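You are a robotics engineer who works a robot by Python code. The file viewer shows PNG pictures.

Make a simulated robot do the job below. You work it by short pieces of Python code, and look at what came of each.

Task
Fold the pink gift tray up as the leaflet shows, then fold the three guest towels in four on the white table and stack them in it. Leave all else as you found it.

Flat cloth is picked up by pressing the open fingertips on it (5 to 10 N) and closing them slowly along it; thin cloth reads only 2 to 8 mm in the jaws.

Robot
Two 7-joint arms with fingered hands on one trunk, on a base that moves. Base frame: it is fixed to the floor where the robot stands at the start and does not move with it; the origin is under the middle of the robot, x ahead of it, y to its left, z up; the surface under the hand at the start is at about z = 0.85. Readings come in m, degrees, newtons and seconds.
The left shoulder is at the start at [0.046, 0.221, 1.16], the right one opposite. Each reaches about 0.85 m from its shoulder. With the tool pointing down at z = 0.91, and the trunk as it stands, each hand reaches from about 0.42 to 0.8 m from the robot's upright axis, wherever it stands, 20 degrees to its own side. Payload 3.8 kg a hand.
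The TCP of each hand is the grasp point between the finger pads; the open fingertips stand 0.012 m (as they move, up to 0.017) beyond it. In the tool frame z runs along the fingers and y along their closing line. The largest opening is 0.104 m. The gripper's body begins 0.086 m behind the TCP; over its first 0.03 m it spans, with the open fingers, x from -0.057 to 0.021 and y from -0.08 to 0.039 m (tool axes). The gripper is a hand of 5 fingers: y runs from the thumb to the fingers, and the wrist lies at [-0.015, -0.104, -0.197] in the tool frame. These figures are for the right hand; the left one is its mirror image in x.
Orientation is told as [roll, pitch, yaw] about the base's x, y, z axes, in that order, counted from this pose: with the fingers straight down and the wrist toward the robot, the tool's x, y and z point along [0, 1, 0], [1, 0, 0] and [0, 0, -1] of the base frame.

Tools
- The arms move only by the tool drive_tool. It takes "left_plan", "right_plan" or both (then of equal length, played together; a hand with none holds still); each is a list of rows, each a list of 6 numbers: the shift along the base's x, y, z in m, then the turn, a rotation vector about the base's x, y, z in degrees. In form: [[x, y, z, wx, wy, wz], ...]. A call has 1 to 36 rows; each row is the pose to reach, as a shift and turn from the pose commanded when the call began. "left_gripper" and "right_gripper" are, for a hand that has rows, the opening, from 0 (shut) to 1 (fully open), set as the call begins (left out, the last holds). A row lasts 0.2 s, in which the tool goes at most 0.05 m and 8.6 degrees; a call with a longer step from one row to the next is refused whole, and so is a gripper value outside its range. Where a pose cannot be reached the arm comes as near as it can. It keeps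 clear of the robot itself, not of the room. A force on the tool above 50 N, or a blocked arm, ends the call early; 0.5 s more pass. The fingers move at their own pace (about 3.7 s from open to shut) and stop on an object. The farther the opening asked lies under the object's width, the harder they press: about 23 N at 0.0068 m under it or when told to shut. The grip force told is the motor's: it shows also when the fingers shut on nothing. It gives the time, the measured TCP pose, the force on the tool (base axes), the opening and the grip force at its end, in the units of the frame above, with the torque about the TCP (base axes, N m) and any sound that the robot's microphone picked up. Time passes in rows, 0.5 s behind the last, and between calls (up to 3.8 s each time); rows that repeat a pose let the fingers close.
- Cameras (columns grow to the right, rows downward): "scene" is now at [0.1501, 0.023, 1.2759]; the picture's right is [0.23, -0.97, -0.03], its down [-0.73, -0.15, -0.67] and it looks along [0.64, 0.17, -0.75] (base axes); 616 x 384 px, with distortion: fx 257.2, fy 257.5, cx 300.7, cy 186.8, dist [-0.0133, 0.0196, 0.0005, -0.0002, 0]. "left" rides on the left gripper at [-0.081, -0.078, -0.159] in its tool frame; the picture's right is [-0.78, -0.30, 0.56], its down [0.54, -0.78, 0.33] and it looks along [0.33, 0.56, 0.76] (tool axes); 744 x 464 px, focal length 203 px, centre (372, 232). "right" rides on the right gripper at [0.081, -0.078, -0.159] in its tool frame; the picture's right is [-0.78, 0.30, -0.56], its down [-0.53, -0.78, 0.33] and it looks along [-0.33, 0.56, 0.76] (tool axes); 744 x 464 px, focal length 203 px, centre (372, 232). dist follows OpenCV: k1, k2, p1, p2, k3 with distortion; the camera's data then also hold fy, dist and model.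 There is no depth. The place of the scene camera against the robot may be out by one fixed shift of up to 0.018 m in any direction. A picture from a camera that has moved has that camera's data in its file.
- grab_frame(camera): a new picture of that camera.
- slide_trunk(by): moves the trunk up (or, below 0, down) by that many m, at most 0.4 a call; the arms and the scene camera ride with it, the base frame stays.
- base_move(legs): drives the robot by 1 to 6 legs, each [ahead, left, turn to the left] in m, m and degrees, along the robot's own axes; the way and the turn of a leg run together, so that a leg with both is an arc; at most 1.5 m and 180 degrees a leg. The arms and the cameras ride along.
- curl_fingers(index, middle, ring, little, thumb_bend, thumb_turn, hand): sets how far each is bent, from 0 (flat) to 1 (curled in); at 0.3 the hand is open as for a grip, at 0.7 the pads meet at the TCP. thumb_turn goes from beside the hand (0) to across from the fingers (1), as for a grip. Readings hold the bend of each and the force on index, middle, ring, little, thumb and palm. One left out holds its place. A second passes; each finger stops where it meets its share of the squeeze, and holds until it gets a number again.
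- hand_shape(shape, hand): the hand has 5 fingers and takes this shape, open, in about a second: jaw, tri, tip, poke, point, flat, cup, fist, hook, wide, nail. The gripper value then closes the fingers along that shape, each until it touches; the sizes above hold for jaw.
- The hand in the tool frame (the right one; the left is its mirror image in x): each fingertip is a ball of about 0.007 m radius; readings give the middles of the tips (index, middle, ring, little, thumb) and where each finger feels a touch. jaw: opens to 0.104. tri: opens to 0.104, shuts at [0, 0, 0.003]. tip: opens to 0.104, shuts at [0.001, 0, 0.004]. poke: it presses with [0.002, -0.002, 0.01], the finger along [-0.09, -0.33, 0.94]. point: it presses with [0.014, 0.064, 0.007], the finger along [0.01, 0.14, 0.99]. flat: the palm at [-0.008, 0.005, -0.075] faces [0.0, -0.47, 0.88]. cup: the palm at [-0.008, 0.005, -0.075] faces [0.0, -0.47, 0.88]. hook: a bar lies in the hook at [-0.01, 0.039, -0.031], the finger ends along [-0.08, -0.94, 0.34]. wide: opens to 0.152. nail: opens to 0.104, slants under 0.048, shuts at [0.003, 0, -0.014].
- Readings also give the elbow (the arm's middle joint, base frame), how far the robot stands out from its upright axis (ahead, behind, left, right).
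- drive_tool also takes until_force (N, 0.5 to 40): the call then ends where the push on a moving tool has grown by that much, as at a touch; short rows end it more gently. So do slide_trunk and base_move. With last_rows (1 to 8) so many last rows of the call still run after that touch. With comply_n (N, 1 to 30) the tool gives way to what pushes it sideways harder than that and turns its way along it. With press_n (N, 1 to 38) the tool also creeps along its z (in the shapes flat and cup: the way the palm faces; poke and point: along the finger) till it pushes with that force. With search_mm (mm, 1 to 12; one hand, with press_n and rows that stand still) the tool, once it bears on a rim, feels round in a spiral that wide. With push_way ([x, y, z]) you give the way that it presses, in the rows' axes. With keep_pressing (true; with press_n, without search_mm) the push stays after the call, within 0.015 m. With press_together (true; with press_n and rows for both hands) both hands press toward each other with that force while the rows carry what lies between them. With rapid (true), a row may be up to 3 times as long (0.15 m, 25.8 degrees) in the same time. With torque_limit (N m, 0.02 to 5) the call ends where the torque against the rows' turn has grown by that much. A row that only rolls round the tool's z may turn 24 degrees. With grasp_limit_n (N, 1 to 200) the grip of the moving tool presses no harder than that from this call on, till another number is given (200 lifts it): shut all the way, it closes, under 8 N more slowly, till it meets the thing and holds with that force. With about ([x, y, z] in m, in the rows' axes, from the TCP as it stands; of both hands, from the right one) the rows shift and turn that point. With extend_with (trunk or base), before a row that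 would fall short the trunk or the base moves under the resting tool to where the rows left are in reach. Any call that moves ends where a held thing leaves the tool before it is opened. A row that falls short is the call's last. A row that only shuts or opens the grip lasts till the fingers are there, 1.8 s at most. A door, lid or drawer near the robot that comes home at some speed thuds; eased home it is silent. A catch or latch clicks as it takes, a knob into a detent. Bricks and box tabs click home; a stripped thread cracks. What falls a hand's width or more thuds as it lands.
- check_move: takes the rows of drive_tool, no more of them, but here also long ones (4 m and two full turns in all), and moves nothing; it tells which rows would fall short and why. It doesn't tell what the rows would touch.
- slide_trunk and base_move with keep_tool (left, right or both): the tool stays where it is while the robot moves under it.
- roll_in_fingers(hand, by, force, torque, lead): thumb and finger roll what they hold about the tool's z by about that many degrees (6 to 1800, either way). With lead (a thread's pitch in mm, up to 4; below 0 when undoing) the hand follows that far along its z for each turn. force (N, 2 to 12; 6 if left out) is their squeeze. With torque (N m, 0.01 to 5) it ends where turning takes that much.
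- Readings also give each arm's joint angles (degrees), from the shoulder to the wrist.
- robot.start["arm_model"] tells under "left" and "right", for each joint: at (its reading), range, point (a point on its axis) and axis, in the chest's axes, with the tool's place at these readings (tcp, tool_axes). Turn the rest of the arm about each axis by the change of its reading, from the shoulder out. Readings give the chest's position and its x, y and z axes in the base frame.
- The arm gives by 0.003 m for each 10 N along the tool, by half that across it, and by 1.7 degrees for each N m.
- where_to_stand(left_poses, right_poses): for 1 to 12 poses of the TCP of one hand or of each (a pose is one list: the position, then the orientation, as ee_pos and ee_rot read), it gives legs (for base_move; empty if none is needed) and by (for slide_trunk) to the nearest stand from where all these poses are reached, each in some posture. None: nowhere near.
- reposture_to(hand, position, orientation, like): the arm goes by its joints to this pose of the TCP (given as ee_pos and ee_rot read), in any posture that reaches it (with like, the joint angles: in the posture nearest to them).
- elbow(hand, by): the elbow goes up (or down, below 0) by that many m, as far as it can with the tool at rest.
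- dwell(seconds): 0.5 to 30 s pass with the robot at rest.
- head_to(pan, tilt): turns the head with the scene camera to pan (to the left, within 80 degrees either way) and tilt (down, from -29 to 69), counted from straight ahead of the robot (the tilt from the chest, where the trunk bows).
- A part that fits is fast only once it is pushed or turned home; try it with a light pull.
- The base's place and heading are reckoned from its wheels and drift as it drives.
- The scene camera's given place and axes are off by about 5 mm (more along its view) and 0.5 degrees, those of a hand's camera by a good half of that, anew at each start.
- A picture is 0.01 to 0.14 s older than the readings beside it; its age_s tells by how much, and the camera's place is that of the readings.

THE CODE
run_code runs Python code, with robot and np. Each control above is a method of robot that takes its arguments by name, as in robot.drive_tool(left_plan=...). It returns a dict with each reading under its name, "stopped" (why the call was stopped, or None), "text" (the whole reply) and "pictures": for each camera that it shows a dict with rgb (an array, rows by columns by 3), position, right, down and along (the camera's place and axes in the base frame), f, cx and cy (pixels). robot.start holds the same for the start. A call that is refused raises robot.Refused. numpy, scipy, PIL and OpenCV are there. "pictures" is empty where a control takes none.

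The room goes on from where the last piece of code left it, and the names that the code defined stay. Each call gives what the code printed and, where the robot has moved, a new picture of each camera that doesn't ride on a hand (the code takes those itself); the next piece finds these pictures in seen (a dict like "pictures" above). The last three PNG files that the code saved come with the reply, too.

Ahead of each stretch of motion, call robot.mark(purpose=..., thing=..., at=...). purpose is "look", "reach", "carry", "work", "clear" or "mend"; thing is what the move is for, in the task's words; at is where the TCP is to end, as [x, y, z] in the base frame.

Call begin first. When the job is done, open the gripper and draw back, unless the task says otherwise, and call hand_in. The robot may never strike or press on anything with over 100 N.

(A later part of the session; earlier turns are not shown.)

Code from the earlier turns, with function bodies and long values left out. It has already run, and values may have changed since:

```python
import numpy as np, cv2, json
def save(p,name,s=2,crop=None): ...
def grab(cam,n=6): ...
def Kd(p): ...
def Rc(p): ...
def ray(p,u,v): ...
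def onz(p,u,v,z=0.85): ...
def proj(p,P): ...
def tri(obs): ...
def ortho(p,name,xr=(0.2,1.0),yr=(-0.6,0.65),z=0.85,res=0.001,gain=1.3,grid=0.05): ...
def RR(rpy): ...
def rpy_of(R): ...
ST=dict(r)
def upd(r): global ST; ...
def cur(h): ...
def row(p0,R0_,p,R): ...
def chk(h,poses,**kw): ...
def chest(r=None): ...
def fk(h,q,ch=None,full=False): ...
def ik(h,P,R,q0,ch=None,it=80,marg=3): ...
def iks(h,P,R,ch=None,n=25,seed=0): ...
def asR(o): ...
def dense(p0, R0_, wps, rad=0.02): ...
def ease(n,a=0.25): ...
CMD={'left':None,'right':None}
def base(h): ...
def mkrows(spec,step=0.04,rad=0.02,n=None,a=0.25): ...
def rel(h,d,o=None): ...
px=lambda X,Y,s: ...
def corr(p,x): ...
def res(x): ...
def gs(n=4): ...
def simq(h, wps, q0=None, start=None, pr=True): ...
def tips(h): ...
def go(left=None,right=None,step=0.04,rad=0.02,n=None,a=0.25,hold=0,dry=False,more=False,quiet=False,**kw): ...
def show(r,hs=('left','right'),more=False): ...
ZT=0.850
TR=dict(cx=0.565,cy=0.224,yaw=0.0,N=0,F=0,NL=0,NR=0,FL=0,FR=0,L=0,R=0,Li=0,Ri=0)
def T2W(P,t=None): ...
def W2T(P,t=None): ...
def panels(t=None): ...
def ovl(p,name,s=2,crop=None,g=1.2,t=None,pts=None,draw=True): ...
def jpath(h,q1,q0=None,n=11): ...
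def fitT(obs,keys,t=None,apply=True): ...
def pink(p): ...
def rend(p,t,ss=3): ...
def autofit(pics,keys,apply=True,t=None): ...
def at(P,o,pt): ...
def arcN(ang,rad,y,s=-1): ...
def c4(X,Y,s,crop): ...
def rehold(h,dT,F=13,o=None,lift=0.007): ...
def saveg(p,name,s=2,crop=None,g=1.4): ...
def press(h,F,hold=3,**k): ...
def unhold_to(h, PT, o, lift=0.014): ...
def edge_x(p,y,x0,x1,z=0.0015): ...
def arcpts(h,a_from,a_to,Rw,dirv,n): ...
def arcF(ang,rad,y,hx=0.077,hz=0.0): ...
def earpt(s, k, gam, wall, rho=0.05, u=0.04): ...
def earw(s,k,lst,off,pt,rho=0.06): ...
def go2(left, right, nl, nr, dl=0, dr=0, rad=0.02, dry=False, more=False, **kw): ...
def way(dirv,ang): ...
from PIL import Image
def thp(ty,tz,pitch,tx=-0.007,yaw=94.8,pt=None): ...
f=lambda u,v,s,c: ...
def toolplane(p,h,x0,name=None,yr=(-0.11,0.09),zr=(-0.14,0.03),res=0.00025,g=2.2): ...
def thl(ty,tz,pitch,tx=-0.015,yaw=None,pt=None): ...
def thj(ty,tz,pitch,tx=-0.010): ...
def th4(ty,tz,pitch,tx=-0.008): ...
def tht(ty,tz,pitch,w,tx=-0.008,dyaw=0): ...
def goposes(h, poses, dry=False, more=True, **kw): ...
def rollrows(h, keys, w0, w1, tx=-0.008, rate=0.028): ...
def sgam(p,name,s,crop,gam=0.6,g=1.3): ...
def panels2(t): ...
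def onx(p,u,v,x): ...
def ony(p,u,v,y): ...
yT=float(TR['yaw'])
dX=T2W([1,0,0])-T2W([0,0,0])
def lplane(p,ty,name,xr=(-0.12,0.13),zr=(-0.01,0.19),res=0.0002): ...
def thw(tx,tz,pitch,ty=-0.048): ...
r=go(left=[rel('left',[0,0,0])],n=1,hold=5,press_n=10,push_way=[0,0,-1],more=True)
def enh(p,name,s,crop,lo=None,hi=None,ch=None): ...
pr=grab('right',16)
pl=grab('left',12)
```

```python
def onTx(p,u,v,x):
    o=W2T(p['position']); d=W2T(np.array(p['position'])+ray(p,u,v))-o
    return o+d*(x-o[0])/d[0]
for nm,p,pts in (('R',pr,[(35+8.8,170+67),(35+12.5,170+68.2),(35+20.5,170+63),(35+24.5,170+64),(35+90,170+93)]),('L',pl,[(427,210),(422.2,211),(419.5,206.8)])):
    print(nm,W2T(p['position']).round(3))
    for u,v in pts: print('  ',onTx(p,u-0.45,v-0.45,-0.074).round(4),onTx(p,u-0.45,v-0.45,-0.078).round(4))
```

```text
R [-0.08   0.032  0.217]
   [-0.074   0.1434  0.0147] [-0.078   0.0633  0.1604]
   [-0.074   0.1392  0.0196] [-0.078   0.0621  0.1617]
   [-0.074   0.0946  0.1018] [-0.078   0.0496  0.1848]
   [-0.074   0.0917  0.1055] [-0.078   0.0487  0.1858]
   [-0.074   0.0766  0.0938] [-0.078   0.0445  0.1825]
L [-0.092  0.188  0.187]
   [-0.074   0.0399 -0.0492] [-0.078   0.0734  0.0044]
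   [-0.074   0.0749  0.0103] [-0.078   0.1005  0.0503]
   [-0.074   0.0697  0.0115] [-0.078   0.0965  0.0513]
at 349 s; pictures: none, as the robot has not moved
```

```python
def X2(a,b):
    out=[]
    (p,uv),(q,wv)=a,b
    o1=np.array(p['position']); d1=ray(p,*uv); o2=np.array(q['position']); d2=ray(q,*wv)
    A=np.stack([d1,-d2],1); s=np.linalg.lstsq(A,o2-o1,rcond=None)[0]
    return W2T((o1+d1*s[0]+o2+d2*s[1])/2).round(4), round(np.linalg.norm(o1+d1*s[0]-o2-d2*s[1]),4)
e=np.array([.45,.45])
print('outer wall top',X2((pr,np.array((35+9.5,170+66.8))-e),(pl,np.array((426.7,209.7))-e)))
print('strip outer',X2((pr,np.array((35+13.5,170+66))-e),(pl,np.array((422.2,211))-e)))
print('strip inner',X2((pr,np.array((35+20.5,170+63))-e),(pl,np.array((419.5,206.8))-e)))
# long edges of the strip: planes through each camera
def line_yz(p,uvs):
    o=W2T(p['position']); d=[W2T(np.array(p['position'])+ray(p,*uv))-o for uv in uvs]
    dd=np.mean([x[1:]/np.linalg.norm(x[1:]) for x in d],0); return o[1:],dd,[np.degrees(np.arctan2(x[2],x[1])).round(2) for x in d]
def ix(a,b):
    s=np.linalg.solve(np.stack([a[1],-b[1]],1),b[0]-a[0]); return (a[0]+a[1]*s[0]).round(4),a[2],b[2]
R_=lambda u,v:(35+u/10-.45,170+v/10-.45); L_=lambda u,v:(350+u/10-.45,190+v/10-.45)
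print('outer edge',ix(line_yz(pr,[R_(300,525),R_(650,293)]),line_yz(pl,[L_(240,565),L_(700,245)])))
print('inner edge',ix(line_yz(pr,[R_(350,555),R_(700,330)]),line_yz(pl,[L_(230,467),L_(650,192)])))
```

```text
outer wall top (array([-0.079 ,  0.1133,  0.0687]), np.float64(0.0074))
strip outer (array([-0.0772,  0.1125,  0.0692]), np.float64(0.0054))
strip inner (array([-0.0763,  0.1104,  0.072 ]), np.float64(0.0075))
outer edge (array([0.114 , 0.0686]), [np.float64(-61.13), np.float64(-61.11)], [np.float64(-121.68), np.float64(-122.04)])
inner edge (array([0.1097, 0.0722]), [np.float64(-61.75), np.float64(-61.87)], [np.float64(-124.29), np.float64(-124.02)])
at 349 s; pictures: none, as the robot has not moved
```

```python
r=go(left=[rel('left',[0,0,0])],n=1,hold=5,press_n=19,push_way=[0,0,-1],more=True)
print([l for l in r['text'].split('\n') if 'ound' in l or 'lick' in l])
pr=grab('right',10); enh(pr,'a0.png',12,(115,200,205,275),20,120); enh(pr,'a.png',10,(35,170,135,275))
pl=grab('left',10); enh(pl,'c.png',10,(350,190,460,270))
```

```text
t 350.3 stopped: 
  left pos [0.4217, 0.2204, 0.8746] rot [0.3, 0.6, -85.8] F [-1.0, 4.0, 17.2] T [0.06, 0.06, -0.08] w 0.0083 g 18.3 ff [8.2, 3.3, 0.9, 0.3, 17.3, 0.0]
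    q [39.0, 29.3, -23.3, 68.3, 72.2, -87.3, -76.6] elb [0.102, 0.3529, 1.0619] tips [[-0.0048, 0.0081, 0.0033], [0.0117, 0.0082, 0.0019], [0.0267, 0.0087, -0.0006], [0.0432, 0.0091, -0.0117], [-0.0006, -0.0078, 0.0012]] bend [0.7, 0.7, 0.7, 0.7, 0.67, 1.0]
  * left_mean force [-2.16, 3.21, 16.08]
  * left_touch [[-0.0043, 0.0021, 0.0029], [0.0114, 0.0029, 0.0019], [0.0267, 0.0026, -0.0017], None, [-0.0016, -0.003, 0.0006]]
  * right_mean force [1.97, -0.75, 1.75]
  * right_touch [None, [-0.0128, 0.0903, -0.0135], None, None, [-0.0008, -0.0762, -0.013]]
[]
at 350 s; pictures: scene, a0.png, a.png, c.png
```

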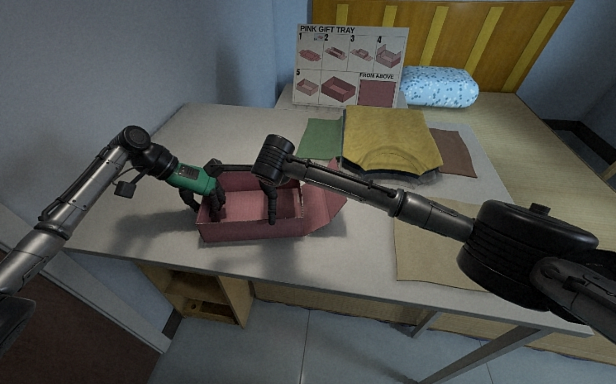

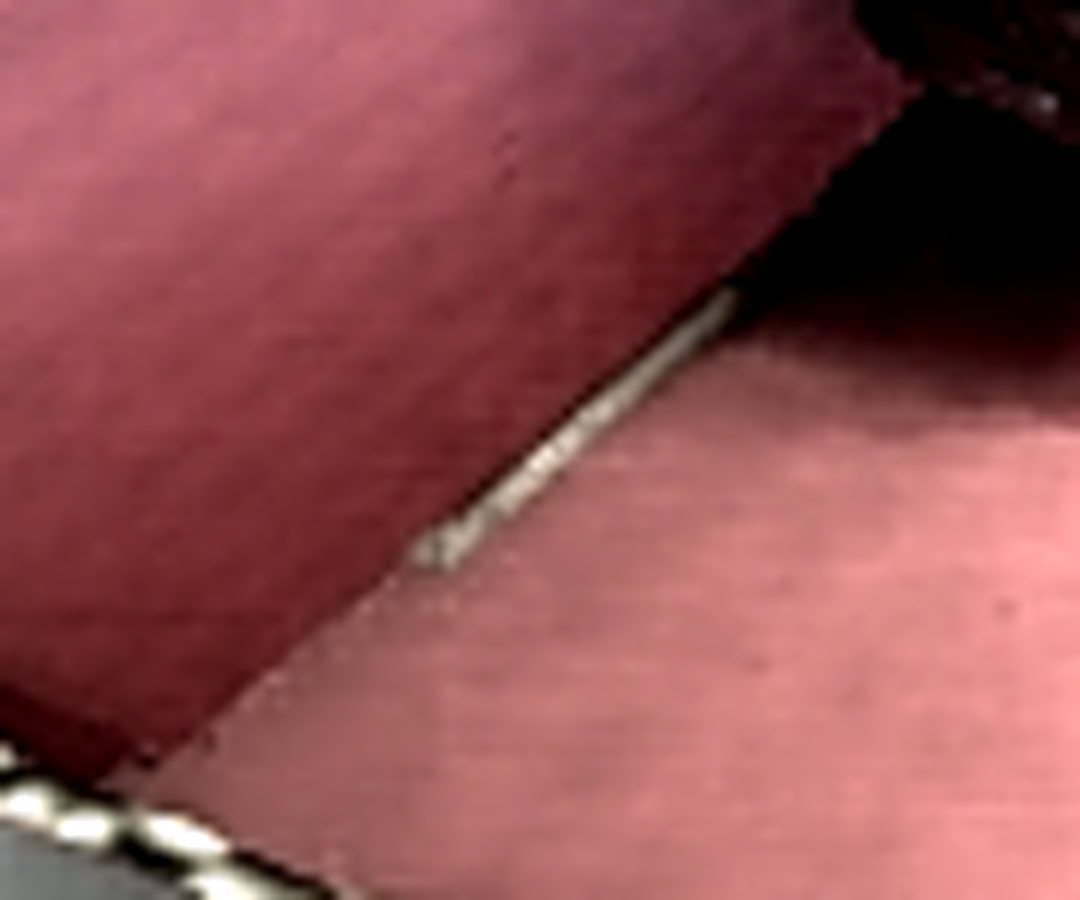

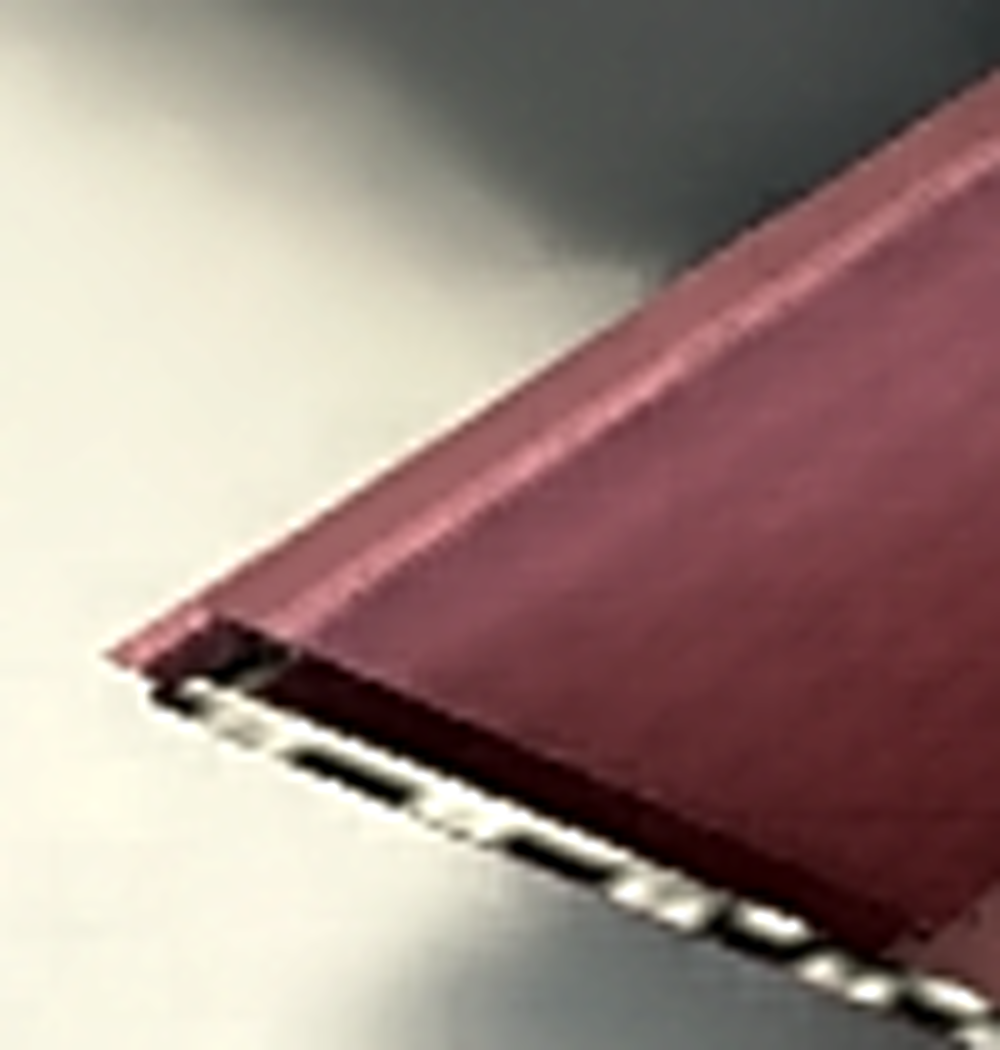

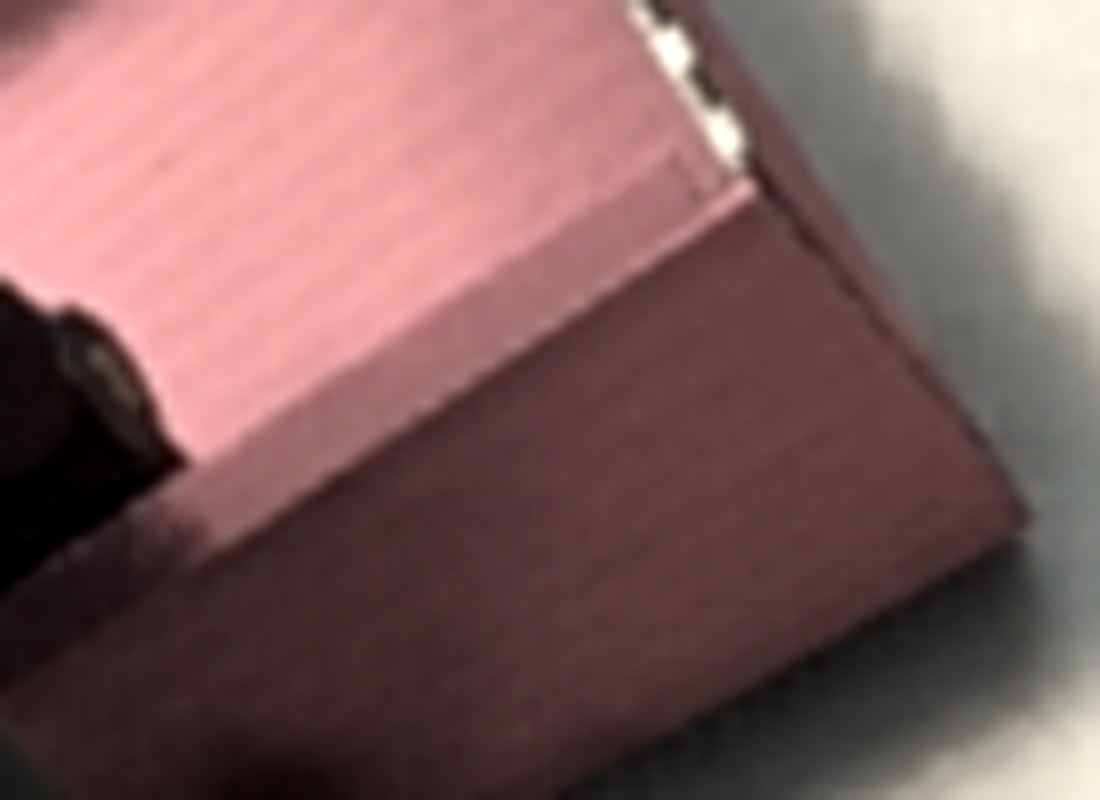

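```python
ps=gs(10)
t=dict(TR); t.update(N=90,F=90,L=90,Li=180)
ovl(ps,'b.png',7,(180,150,340,255),t=t,g=1.6)
sgam(ps,'b0.png',7,(180,150,340,255),0.7,1.3)
sgam(pr,'a.png',1.6,(0,0,744,464),0.7,1.2)
```

```text
at 350 s; pictures: b.png, b0.png, a.png
```

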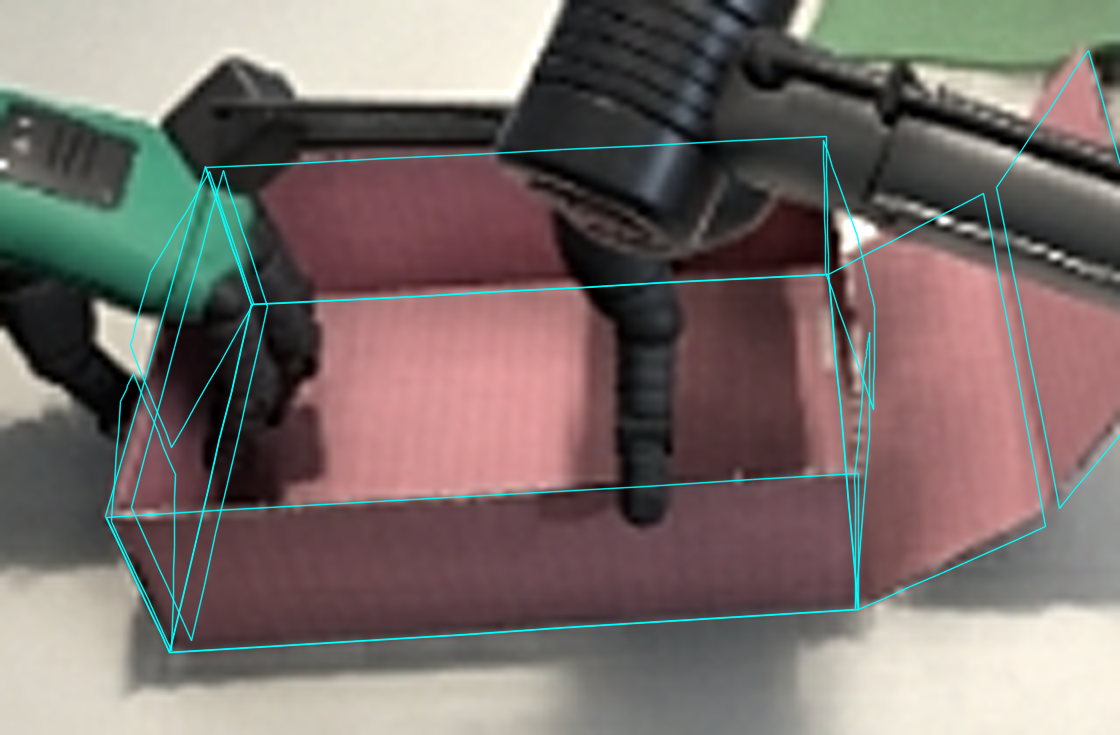

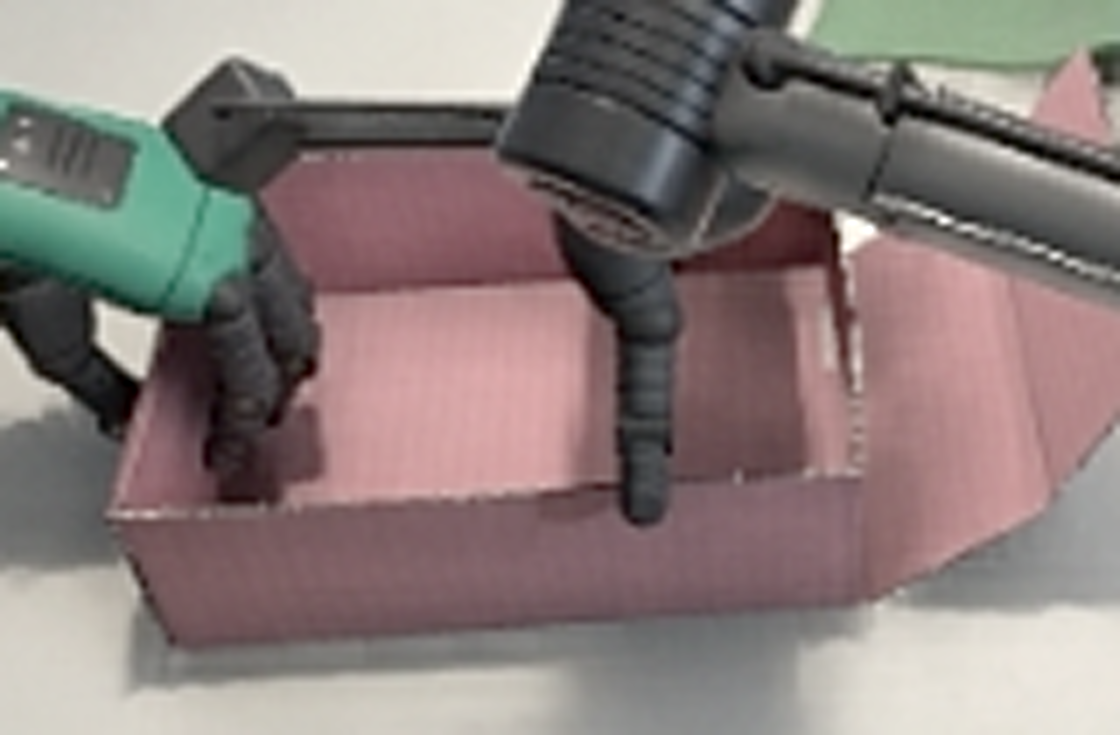

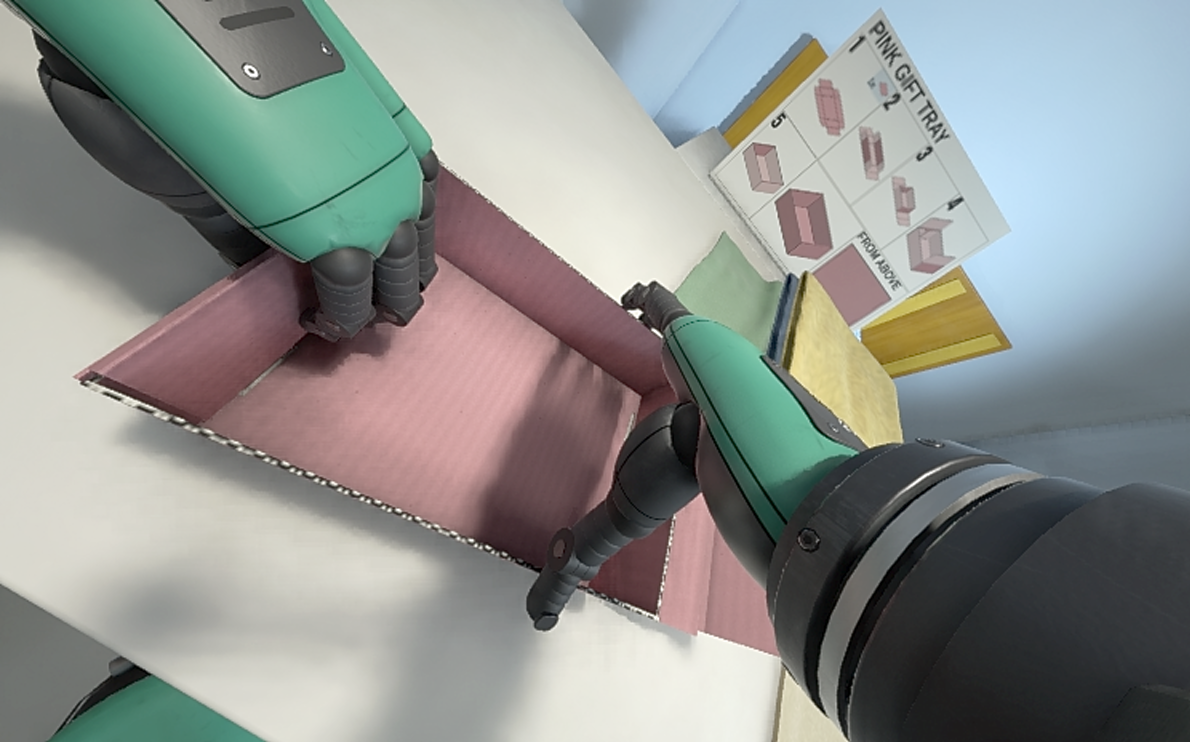

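```python
robot.mark(purpose='work',thing='pink gift tray: ease the pinch to test the tabs',at=[0.4217,0.2204,0.874])
r=go(left=[rel('left',[0,0,0.001])],n=1,hold=3,left_gripper=0.19,more=True)
print([l for l in r['text'].split('\n') if 'ound' in l or 'lick' in l])
pr=grab('right',10); enh(pr,'a0.png',12,(115,200,205,275),20,120); sgam(pr,'a.png',3,(30,80,350,350),0.7,1.2)
pl=grab('left',10); enh(pl,'c.png',10,(350,190,460,270))
```

```text
t 351.5 stopped: 
  left pos [0.4216, 0.2199, 0.8655] rot [-0.2, 0.9, -85.8] F [0.4, -1.0, 0.1] T [0.03, 0.04, -0.02] w 0.0195 g 0.1 ff [0.3, 0.5, 0.0, 0.0, 0.0, 0.0]
    q [38.8, 28.9, -23.7, 67.4, 71.9, -86.9, -77.0] elb [0.102, 0.3521, 1.06] tips [[-0.0048, 0.0141, 0.0027], [0.0106, 0.0138, 0.0025], [0.0263, 0.0149, -0.0016], [0.043, 0.0148, -0.0121], [0.0001, -0.0134, 0.0022]] bend [0.65, 0.66, 0.65, 0.66, 0.63, 1.0]
  * left_mean force [0.36, -0.68, 1.01]
  * left_touch [None, [0.0108, 0.0078, 0.0025], None, None, None]
  * right_mean force [-0.16, -0.71, 2.83]
  * right_touch [None, [-0.0124, 0.0895, -0.0139], None, None, [-0.0006, -0.077, -0.0133]]
[]
at 352 s; pictures: scene, a0.png, a.png, c.png
```

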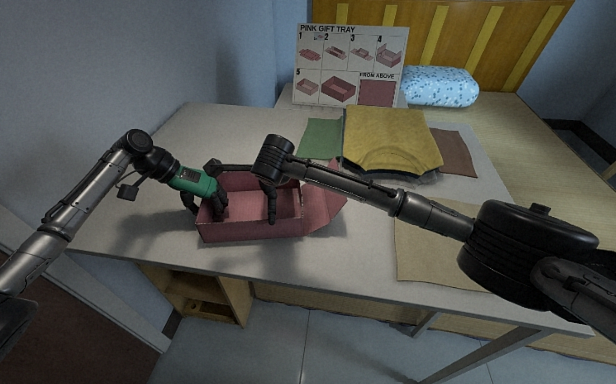

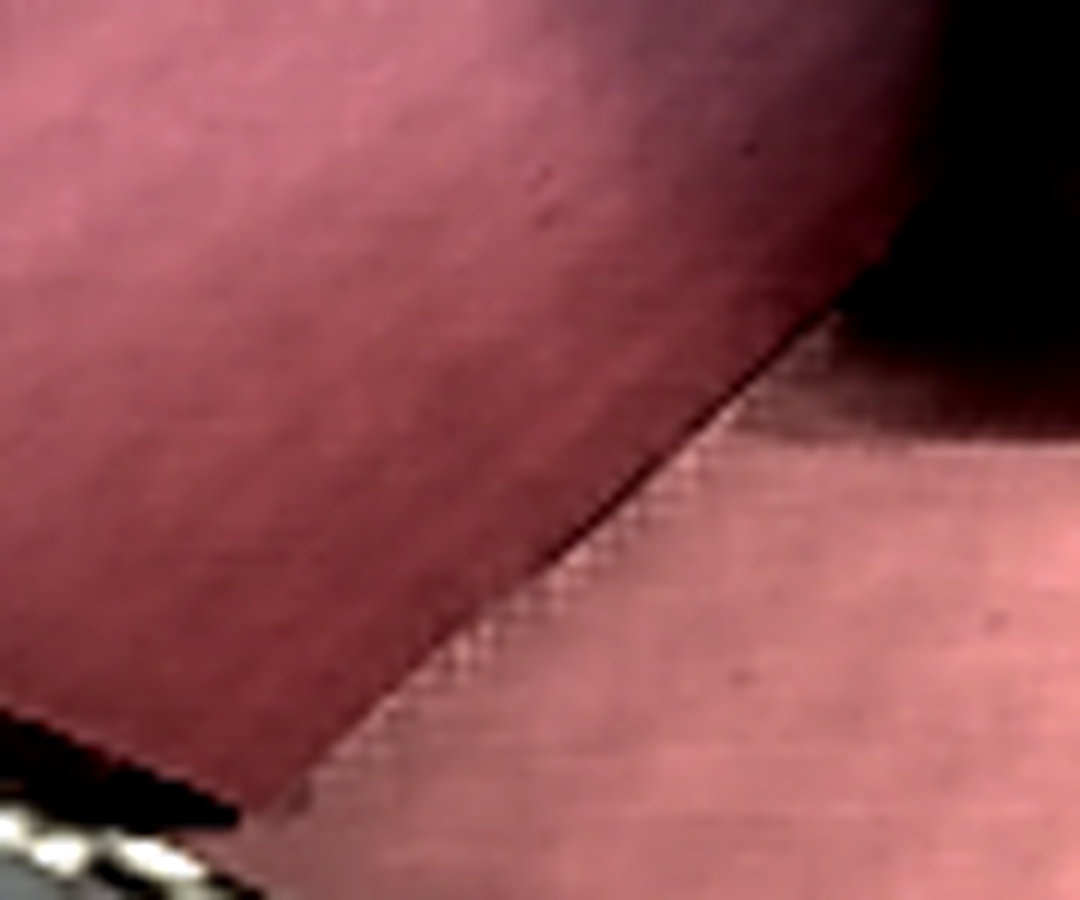

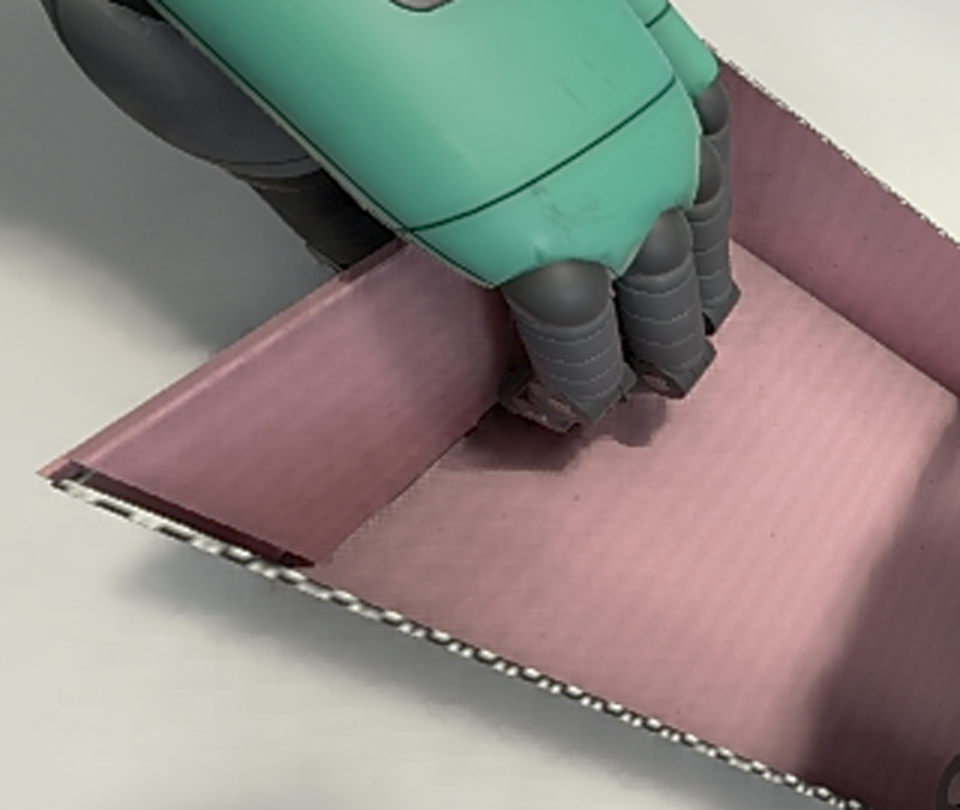

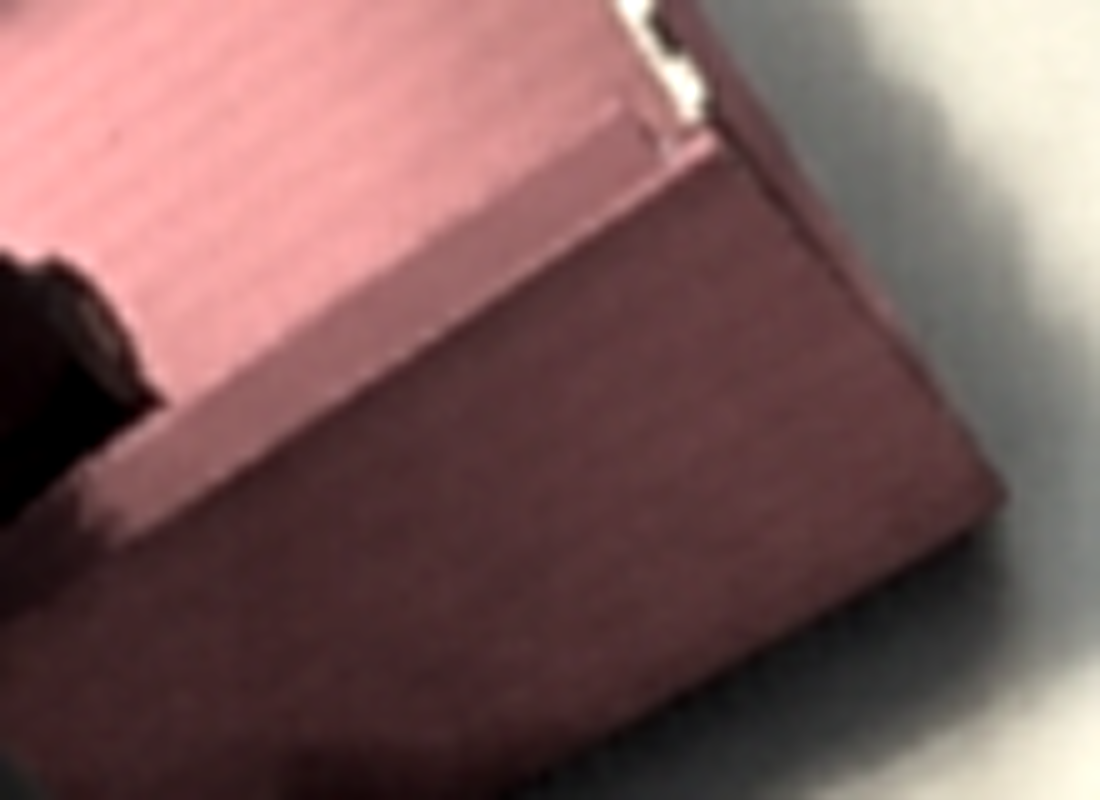

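```python
PK=np.array([0.002,-0.002,0.010])
oR=[0,-30,yT+20]
hov=at(T2W([-0.066,0.1075,0.088]),oR,PK)
mid=(T2W([-0.045,0.0,0.125]),[0,-15,yT+10])
print(hov[0],rpy_of(hov[1]))
simq('right',[rel('right',[0,0,0.03]),mid,hov])
go(right=[rel('right',[0,0,0.03]),mid,hov,(hov[0]-[0,0,0.02],hov[1])],dry=True)
p,R=hov
for nm,pt in (('cam',[0.081,-0.078,-0.159]),('wrist',[-0.015,-0.104,-0.197]),('idx knuckle',[0.02,0.041,-0.07]),('mid PIP',[-0.011,0.041,-0.03]),('ring PIP',[-0.03,0.041,-0.03]),('little PIP',[-0.058,0.035,-0.04])):
    print(nm,W2T(p+R@pt).round(3))
p,R=cur('left')
for nm,pt in (('cam',[-0.081,-0.078,-0.159]),('wrist',[0.015,-0.104,-0.197]),('knuckle',[-0.024,0.041,-0.075]),('back',[-0.021,0.039,-0.1])):
    print('L',nm,W2T(p+R@pt).round(3))
print(W2T(ST['left_elbow']))
```

```text
[0.36467454 0.21011349 0.94766025] [-1.59027734e-15 -3.00000000e+01  2.43241163e+01]
[0.443 0.064 0.937] [-0. -1.  4.] q [ 62.  11. -73.  83.  26. -78.  64.] elb [ 0.18 -0.25  1.12] err 0.0
[0.396 0.108 0.975] [  0. -15.  14.] q [ 61.  14. -79. 100.  12. -77.  69.] elb [ 0.17 -0.26  1.11] err 0.0
[0.365 0.21  0.948] [ -0. -30.  24.] q [ 57.   3. -89.  91. -11. -66.  79.] elb [ 0.16 -0.21  1.08] err 0.0
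8 rows; every row is in reach
right fingertips at the last pose, as now bent (base frame): [[0.424, 0.248, 0.99], [0.442, 0.232, 0.984], [0.445, 0.211, 0.996], [0.429, 0.188, 0.999], [0.291, 0.176, 0.901]]
cam [-0.234  0.13   0.196]
wrist [-0.24   0.026  0.216]
idx knuckle [-0.075  0.123  0.179]
mid PIP [-0.045  0.101  0.144]
ring PIP [-0.039  0.083  0.144]
little PIP [-0.039  0.054  0.15 ]
L cam [-0.091  0.186  0.176]
L wrist [0.005 0.211 0.214]
L knuckle [-0.035  0.068  0.09 ]
L back [-0.032  0.069  0.115]
[-0.3196081  0.2658905  0.21     ]
at 352 s; pictures: scene
```

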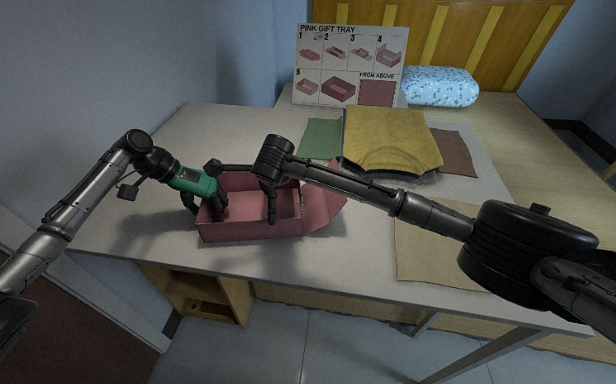

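```python
robot.mark(purpose='work',thing='pink gift tray: hold the left inner wall against the ears',at=[0.4216,0.2205,0.867])
r=go(left=[rel('left',[0,0.0006,0.001])],n=1,hold=3,left_gripper=0.0,grasp_limit_n=8)
oR=[0,-35,yT+20]
hov=at(T2W([-0.067,0.1075,0.088]),oR,PK)
robot.mark(purpose='reach',thing='pink gift tray: top of the left end wall',at=hov[0].round(3).tolist())
CMD['right']=None
r=go(right=[rel('right',[0,0,0.028]),(T2W([-0.03,-0.03,0.115]),[0,-10,yT+8])],step=0.03)
r=upd(robot.hand_shape(shape='poke',hand='right')); show(r,more=True)
pr=grab('right',6); sgam(pr,'a.png',1.6,(0,0,744,464),0.7,1.2)
```

```text
t 352.7 stopped: 
  left pos [0.4214, 0.2222, 0.8656] rot [-0.2, 1.0, -85.8] F [0.2, 1.9, -0.4] T [0.04, 0.04, -0.06] w 0.0094 g 8.2 ff [1.6, 0.0, 1.5, 0.1, 5.6, 0.0]
  * left_mean force [0.18, 0.01, -0.08]
  * left_touch [[-0.0058, 0.0052, 0.0025], None, [0.0279, 0.0061, 0.0004], None, [-0.0002, -0.001, 0.0013]]
  * right_mean force [-0.01, -0.32, 3.01]
  * right_touch [None, [-0.0128, 0.0885, -0.0134], None, None, [-0.0011, -0.0773, -0.0123]]
t 353.6 stopped: stopped in row 3 (right hand): the held thing left the tool; the commanded pose is now the measured one
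  right pos [0.4298, 0.0698, 0.9465] rot [0.2, -4.1, 7.5] F [-0.3, 0.0, -0.3] T [0.01, -0.04, 0.0] w 0.1604 g 0.0 ff [0.0, 0.0, 0.1, 0.0, 0.0, 0.0]
  * left_touch [[-0.006, 0.0073, 0.0022], None, [0.028, 0.006, 0.0001], None, [0.0, 0.0001, 0.0025]]
t 355.2 stopped: 
  left pos [0.4216, 0.2214, 0.8661] rot [-0.2, 0.9, -85.7] F [0.4, -0.4, -0.5] T [0.01, 0.06, -0.03] w 0.0078 g 8.4 ff [3.8, 0.2, 1.1, 0.0, 5.2, 0.0]
    q [38.8, 29.0, -23.6, 67.5, 71.9, -87.0, -77.0] elb [0.1019, 0.352, 1.0608] tips [[-0.0058, 0.0107, 0.0035], [0.0114, 0.0124, 0.003], [0.0275, 0.0108, 0.0], [0.0427, 0.0123, -0.013], [0.0003, -0.0068, 0.0024]] bend [0.68, 0.66, 0.68, 0.68, 0.72, 1.0]
  right pos [0.43, 0.0698, 0.9465] rot [0.3, -4.0, 7.5] F [-0.2, 0.0, 0.0] T [-0.01, -0.02, 0.0] w 0.0 g 0.0 ff [0.0, 0.1, 0.0, 0.0, 0.0, 0.0]
    q [61.3, 13.0, -73.6, 89.1, 22.9, -77.5, 64.0] elb [0.1769, -0.2601, 1.1112] tips [[0.0019, 0.0063, 0.0051], [-0.009, -0.0042, -0.0447], [-0.0249, -0.007, -0.0528], [-0.037, -0.0084, -0.0565], [0.0109, 0.0003, -0.0375]] bend [0.67, 0.91, 0.94, 0.93, 1.0, 0.93]
  * left_touch [[-0.006, 0.0072, 0.0036], None, [0.0271, 0.0049, 0.0004], None, [-0.0002, 0.0004, 0.0017]]
at 355 s; pictures: scene, a.png
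```

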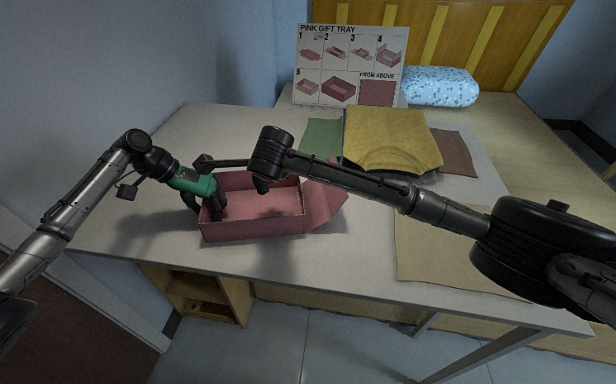

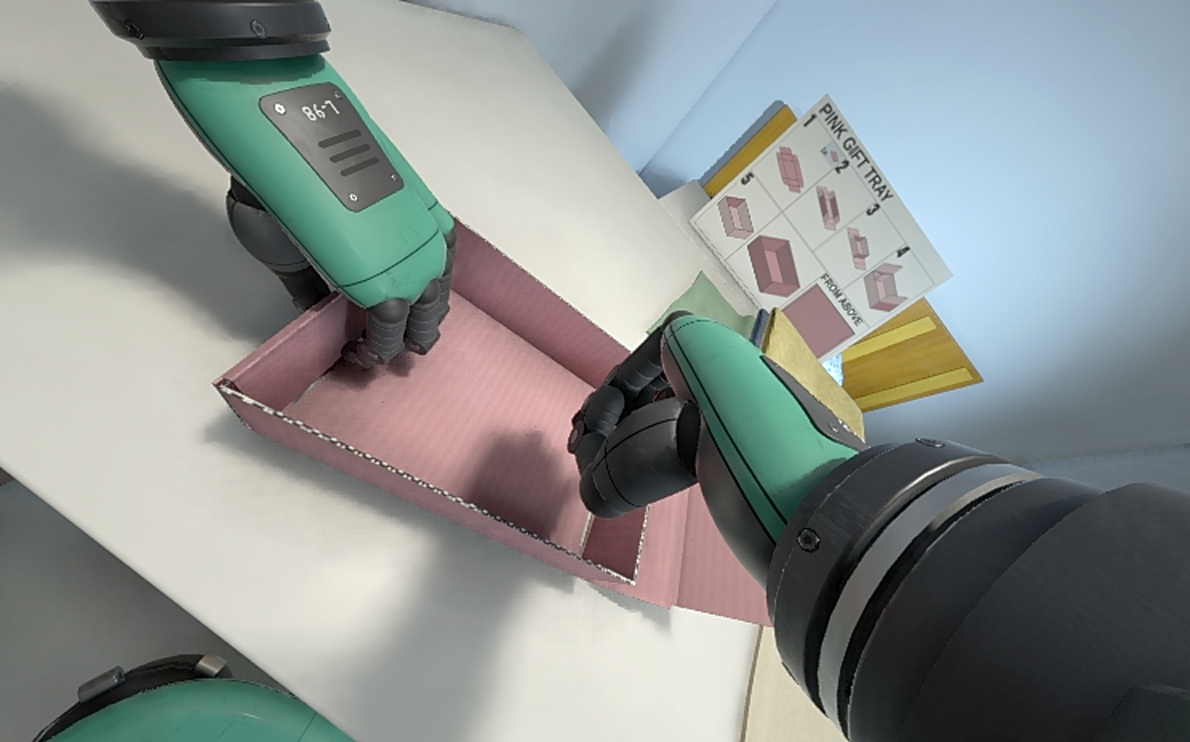

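```python
PK=np.array([0.0019,0.0063,0.0051])
for uv in [(216/1.6,386/1.6),(637/1.6,583/1.6)]: print(W2T(onz(pr,*uv,ZT+0.072)).round(4))
print(W2T(onz(pr,252/1.6,429/1.6,ZT)).round(4))
hov=at(T2W([-0.064,0.1075,0.094]),oR,PK)
CMD['right']=None
via=at(T2W([-0.075,0.05,0.10]),[0,-28,yT+16],PK)
r=go(right=[via,hov],step=0.03,more=True)
pr=grab('right',8); pl=grab('left',8)
sgam(pr,'a.png',4,(260,150,520,370),0.7,1.2); sgam(pl,'c.png',4,(290,100,550,320),0.7,1.2)
print(W2T(tips('right')).round(4))
```

```text
[-0.0762  0.1063  0.072 ]
[-0.0686 -0.1169  0.072 ]
[-0.0746  0.1075  0.    ]
t 357.5 stopped: 
  right pos [0.3625, 0.2081, 0.9451] rot [0.0, -35.0, 24.1] F [-0.2, 0.2, 0.1] T [-0.02, -0.02, -0.03] w 0.0 g 0.1 ff [0.1, 0.0, 0.0, 0.1, 0.0, 0.0]
    q [54.3, 4.2, -90.1, 92.1, -19.0, -65.1, 83.0] elb [0.154, -0.2139, 1.073] tips [[0.0015, 0.0014, 0.0029], [-0.0092, -0.0027, -0.0471], [-0.0245, -0.0074, -0.0541], [-0.0373, -0.0097, -0.0618], [0.0063, -0.0028, -0.041]] bend [0.71, 0.93, 0.95, 0.96, 1.0, 1.0]
  * left_touch [[-0.006, 0.0058, 0.0035], [0.0107, 0.0055, 0.0042], [0.0266, 0.0054, 0.0002], None, [-0.0003, -0.0007, 0.0029]]
[[-0.0686  0.105   0.0935]
 [-0.0951  0.0841  0.1321]
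 [-0.0973  0.0671  0.1352]
 [-0.0989  0.0529  0.1402]
 [-0.0971  0.0999  0.1271]]
at 358 s; pictures: scene, a.png, c.png
```

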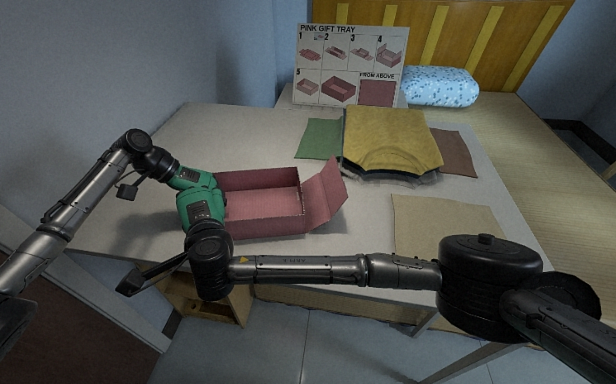

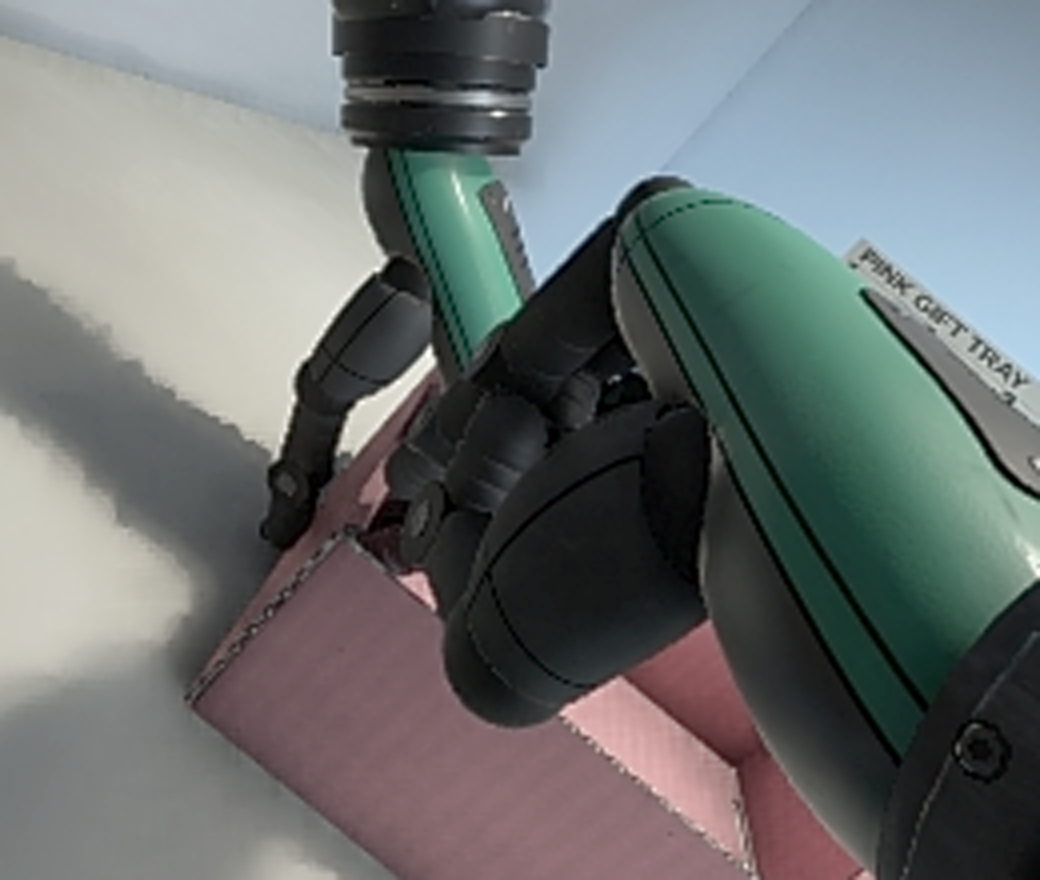

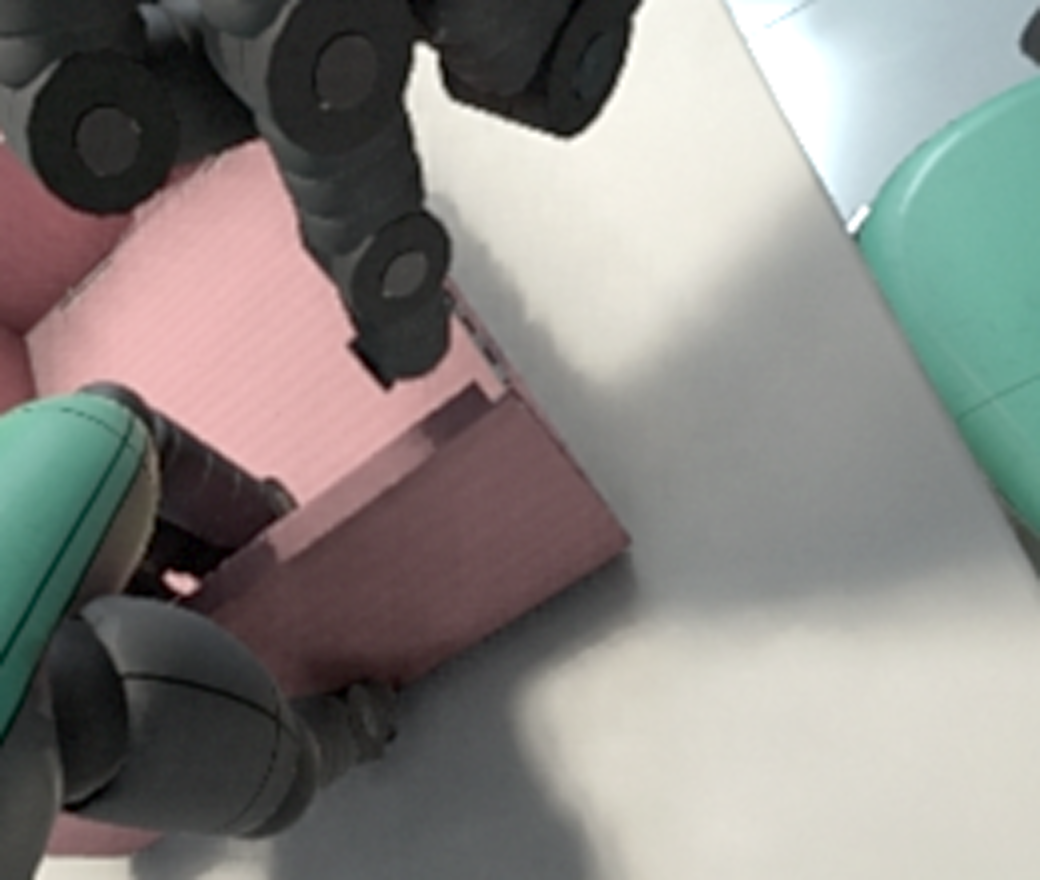

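```python
tp=tips('right')[0]
print('tip proj R',(proj(pr,tp)[0]-[260,150]+.5)*4,'L',(proj(pl,tp)[0]-[290,100]+.5)*4)
Rr=lambda u,v:(260+u/4-.5,150+v/4-.5); Ll=lambda u,v:(290+u/4-.5,100+v/4-.5)
print('R outer top corner',W2T(onz(pr,*Rr(345,530),ZT+0.071)).round(4),'outer bottom',W2T(onz(pr,*Rr(188,700),ZT)).round(4))
print('L ridge corner',W2T(onz(pl,*Ll(475,382),ZT+0.073)).round(4),'outer top corner',W2T(onz(pl,*Ll(515,395),ZT+0.070)).round(4),'bottom',W2T(onz(pl,*Ll(630,545),ZT)).round(4))
print('tip',X2((pr,Rr(413,470)),(pl,Ll(408,340))))
print('corner',X2((pr,Rr(345,530)),(pl,Ll(515,395))))
print('bottom',X2((pr,Rr(188,700)),(pl,Ll(630,545))))
enh(pr,'a.png',12,(330,235,400,305),10,170)
```

```text
tip proj R [429.51597876 471.88129373] L [352.03369587 353.45491847]
R outer top corner [-0.0758  0.1112  0.071 ] outer bottom [-0.0753  0.1115  0.    ]
L ridge corner [-0.0791  0.1063  0.073 ] outer top corner [-0.083   0.1107  0.07  ] bottom [-0.0817  0.1122  0.    ]
tip (array([-0.0764,  0.1095,  0.0945]), np.float64(0.0014))
corner (array([-0.083 ,  0.1127,  0.0748]), np.float64(0.0023))
bottom (array([-0.0815,  0.1132,  0.0056]), np.float64(0.0028))
at 358 s; pictures: a.png
```

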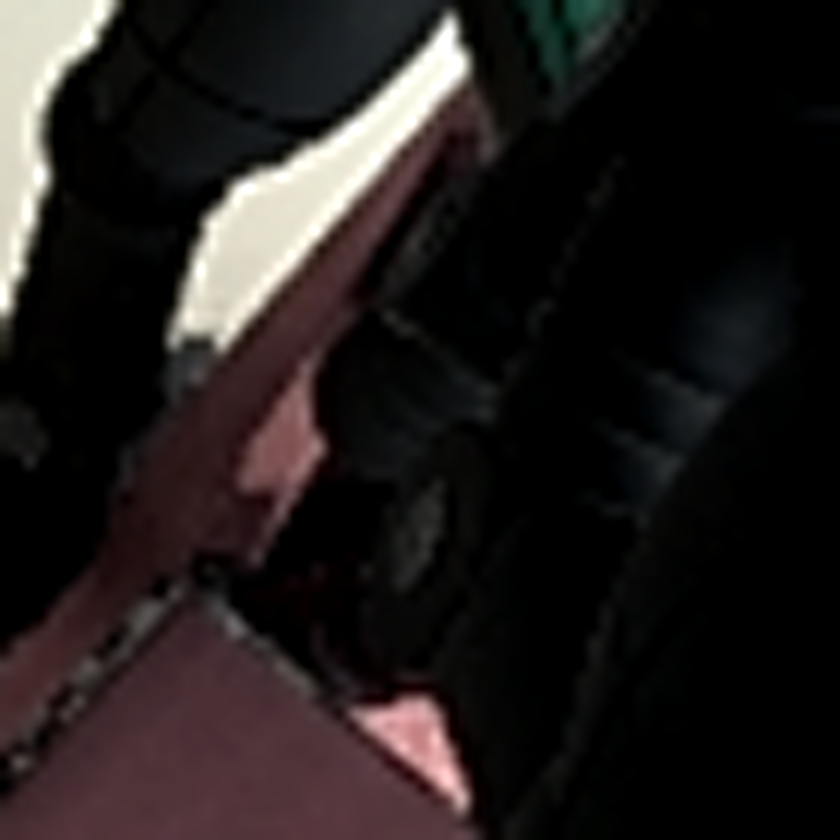

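```python
def snd(r): print([l for l in r['text'].split('\n') if 'ound' in l or 'lick' in l or 'heard' in l])
p0,R0=base('right')
tgt=p0+0.007*dX+[0,0,-0.022]
robot.mark(purpose='work',thing='pink gift tray: press the top of the left end wall down till the tabs click',at=tgt.round(3).tolist())
r=goposes('right',[(p0+0.005*dX+[0,0,-0.004],R0)]+[(p0+0.007*dX+[0,0,-z],R0) for z in (0.008,0.012,0.015,0.018,0.021,0.024)],until_force=16)
snd(r); show(r,('left',))
pr=grab('right',8); pl=grab('left',8)
sgam(pr,'a.png',4,(260,150,520,370),0.7,1.2); sgam(pl,'c.png',4,(290,100,550,320),0.7,1.2)
print(W2T(tips('right')[0]).round(4))
```

```text
t 359.4 stopped: 
  right pos [0.3674, 0.2112, 0.929] rot [0.3, -35.6, 24.2] F [-1.5, 0.6, 14.5] T [0.03, -0.09, -0.02] w 0.0 g 0.1 ff [13.7, 0.0, 0.1, 0.1, 0.1, 0.1]
    q [52.8, 3.4, -90.5, 88.5, -21.8, -62.2, 85.0] elb [0.1489, -0.209, 1.0679] tips [[0.0028, 0.0019, 0.0038], [-0.0092, -0.0027, -0.0471], [-0.0245, -0.0074, -0.0541], [-0.0373, -0.0097, -0.0618], [0.0063, -0.0028, -0.041]] bend [0.7, 0.93, 0.95, 0.96, 1.0, 1.0]
  * left_touch [[-0.0063, 0.0056, 0.0028], [0.0106, 0.0042, 0.0033], [0.0268, 0.0048, -0.0004], None, [0.0011, -0.0006, 0.0028]]
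  * right_touch [[-0.0022, 0.0014, 0.0068], None, None, None, None]
[]
t 359.4 stopped: 
  left pos [0.4213, 0.2212, 0.8658] rot [-0.2, 0.9, -85.7] F [2.3, -0.5, -0.4] T [0.02, 0.04, 0.01] w 0.0057 g 7.9 ff [4.7, 0.7, 0.7, 0.0, 5.9, 0.0]
  * left_touch [[-0.0063, 0.0056, 0.0028], [0.0106, 0.0042, 0.0033], [0.0268, 0.0048, -0.0004], None, [0.0011, -0.0006, 0.0028]]
  * right_touch [[-0.0022, 0.0014, 0.0068], None, None, None, None]
[-0.063   0.1093  0.077 ]
at 359 s; pictures: scene, a.png, c.png
```

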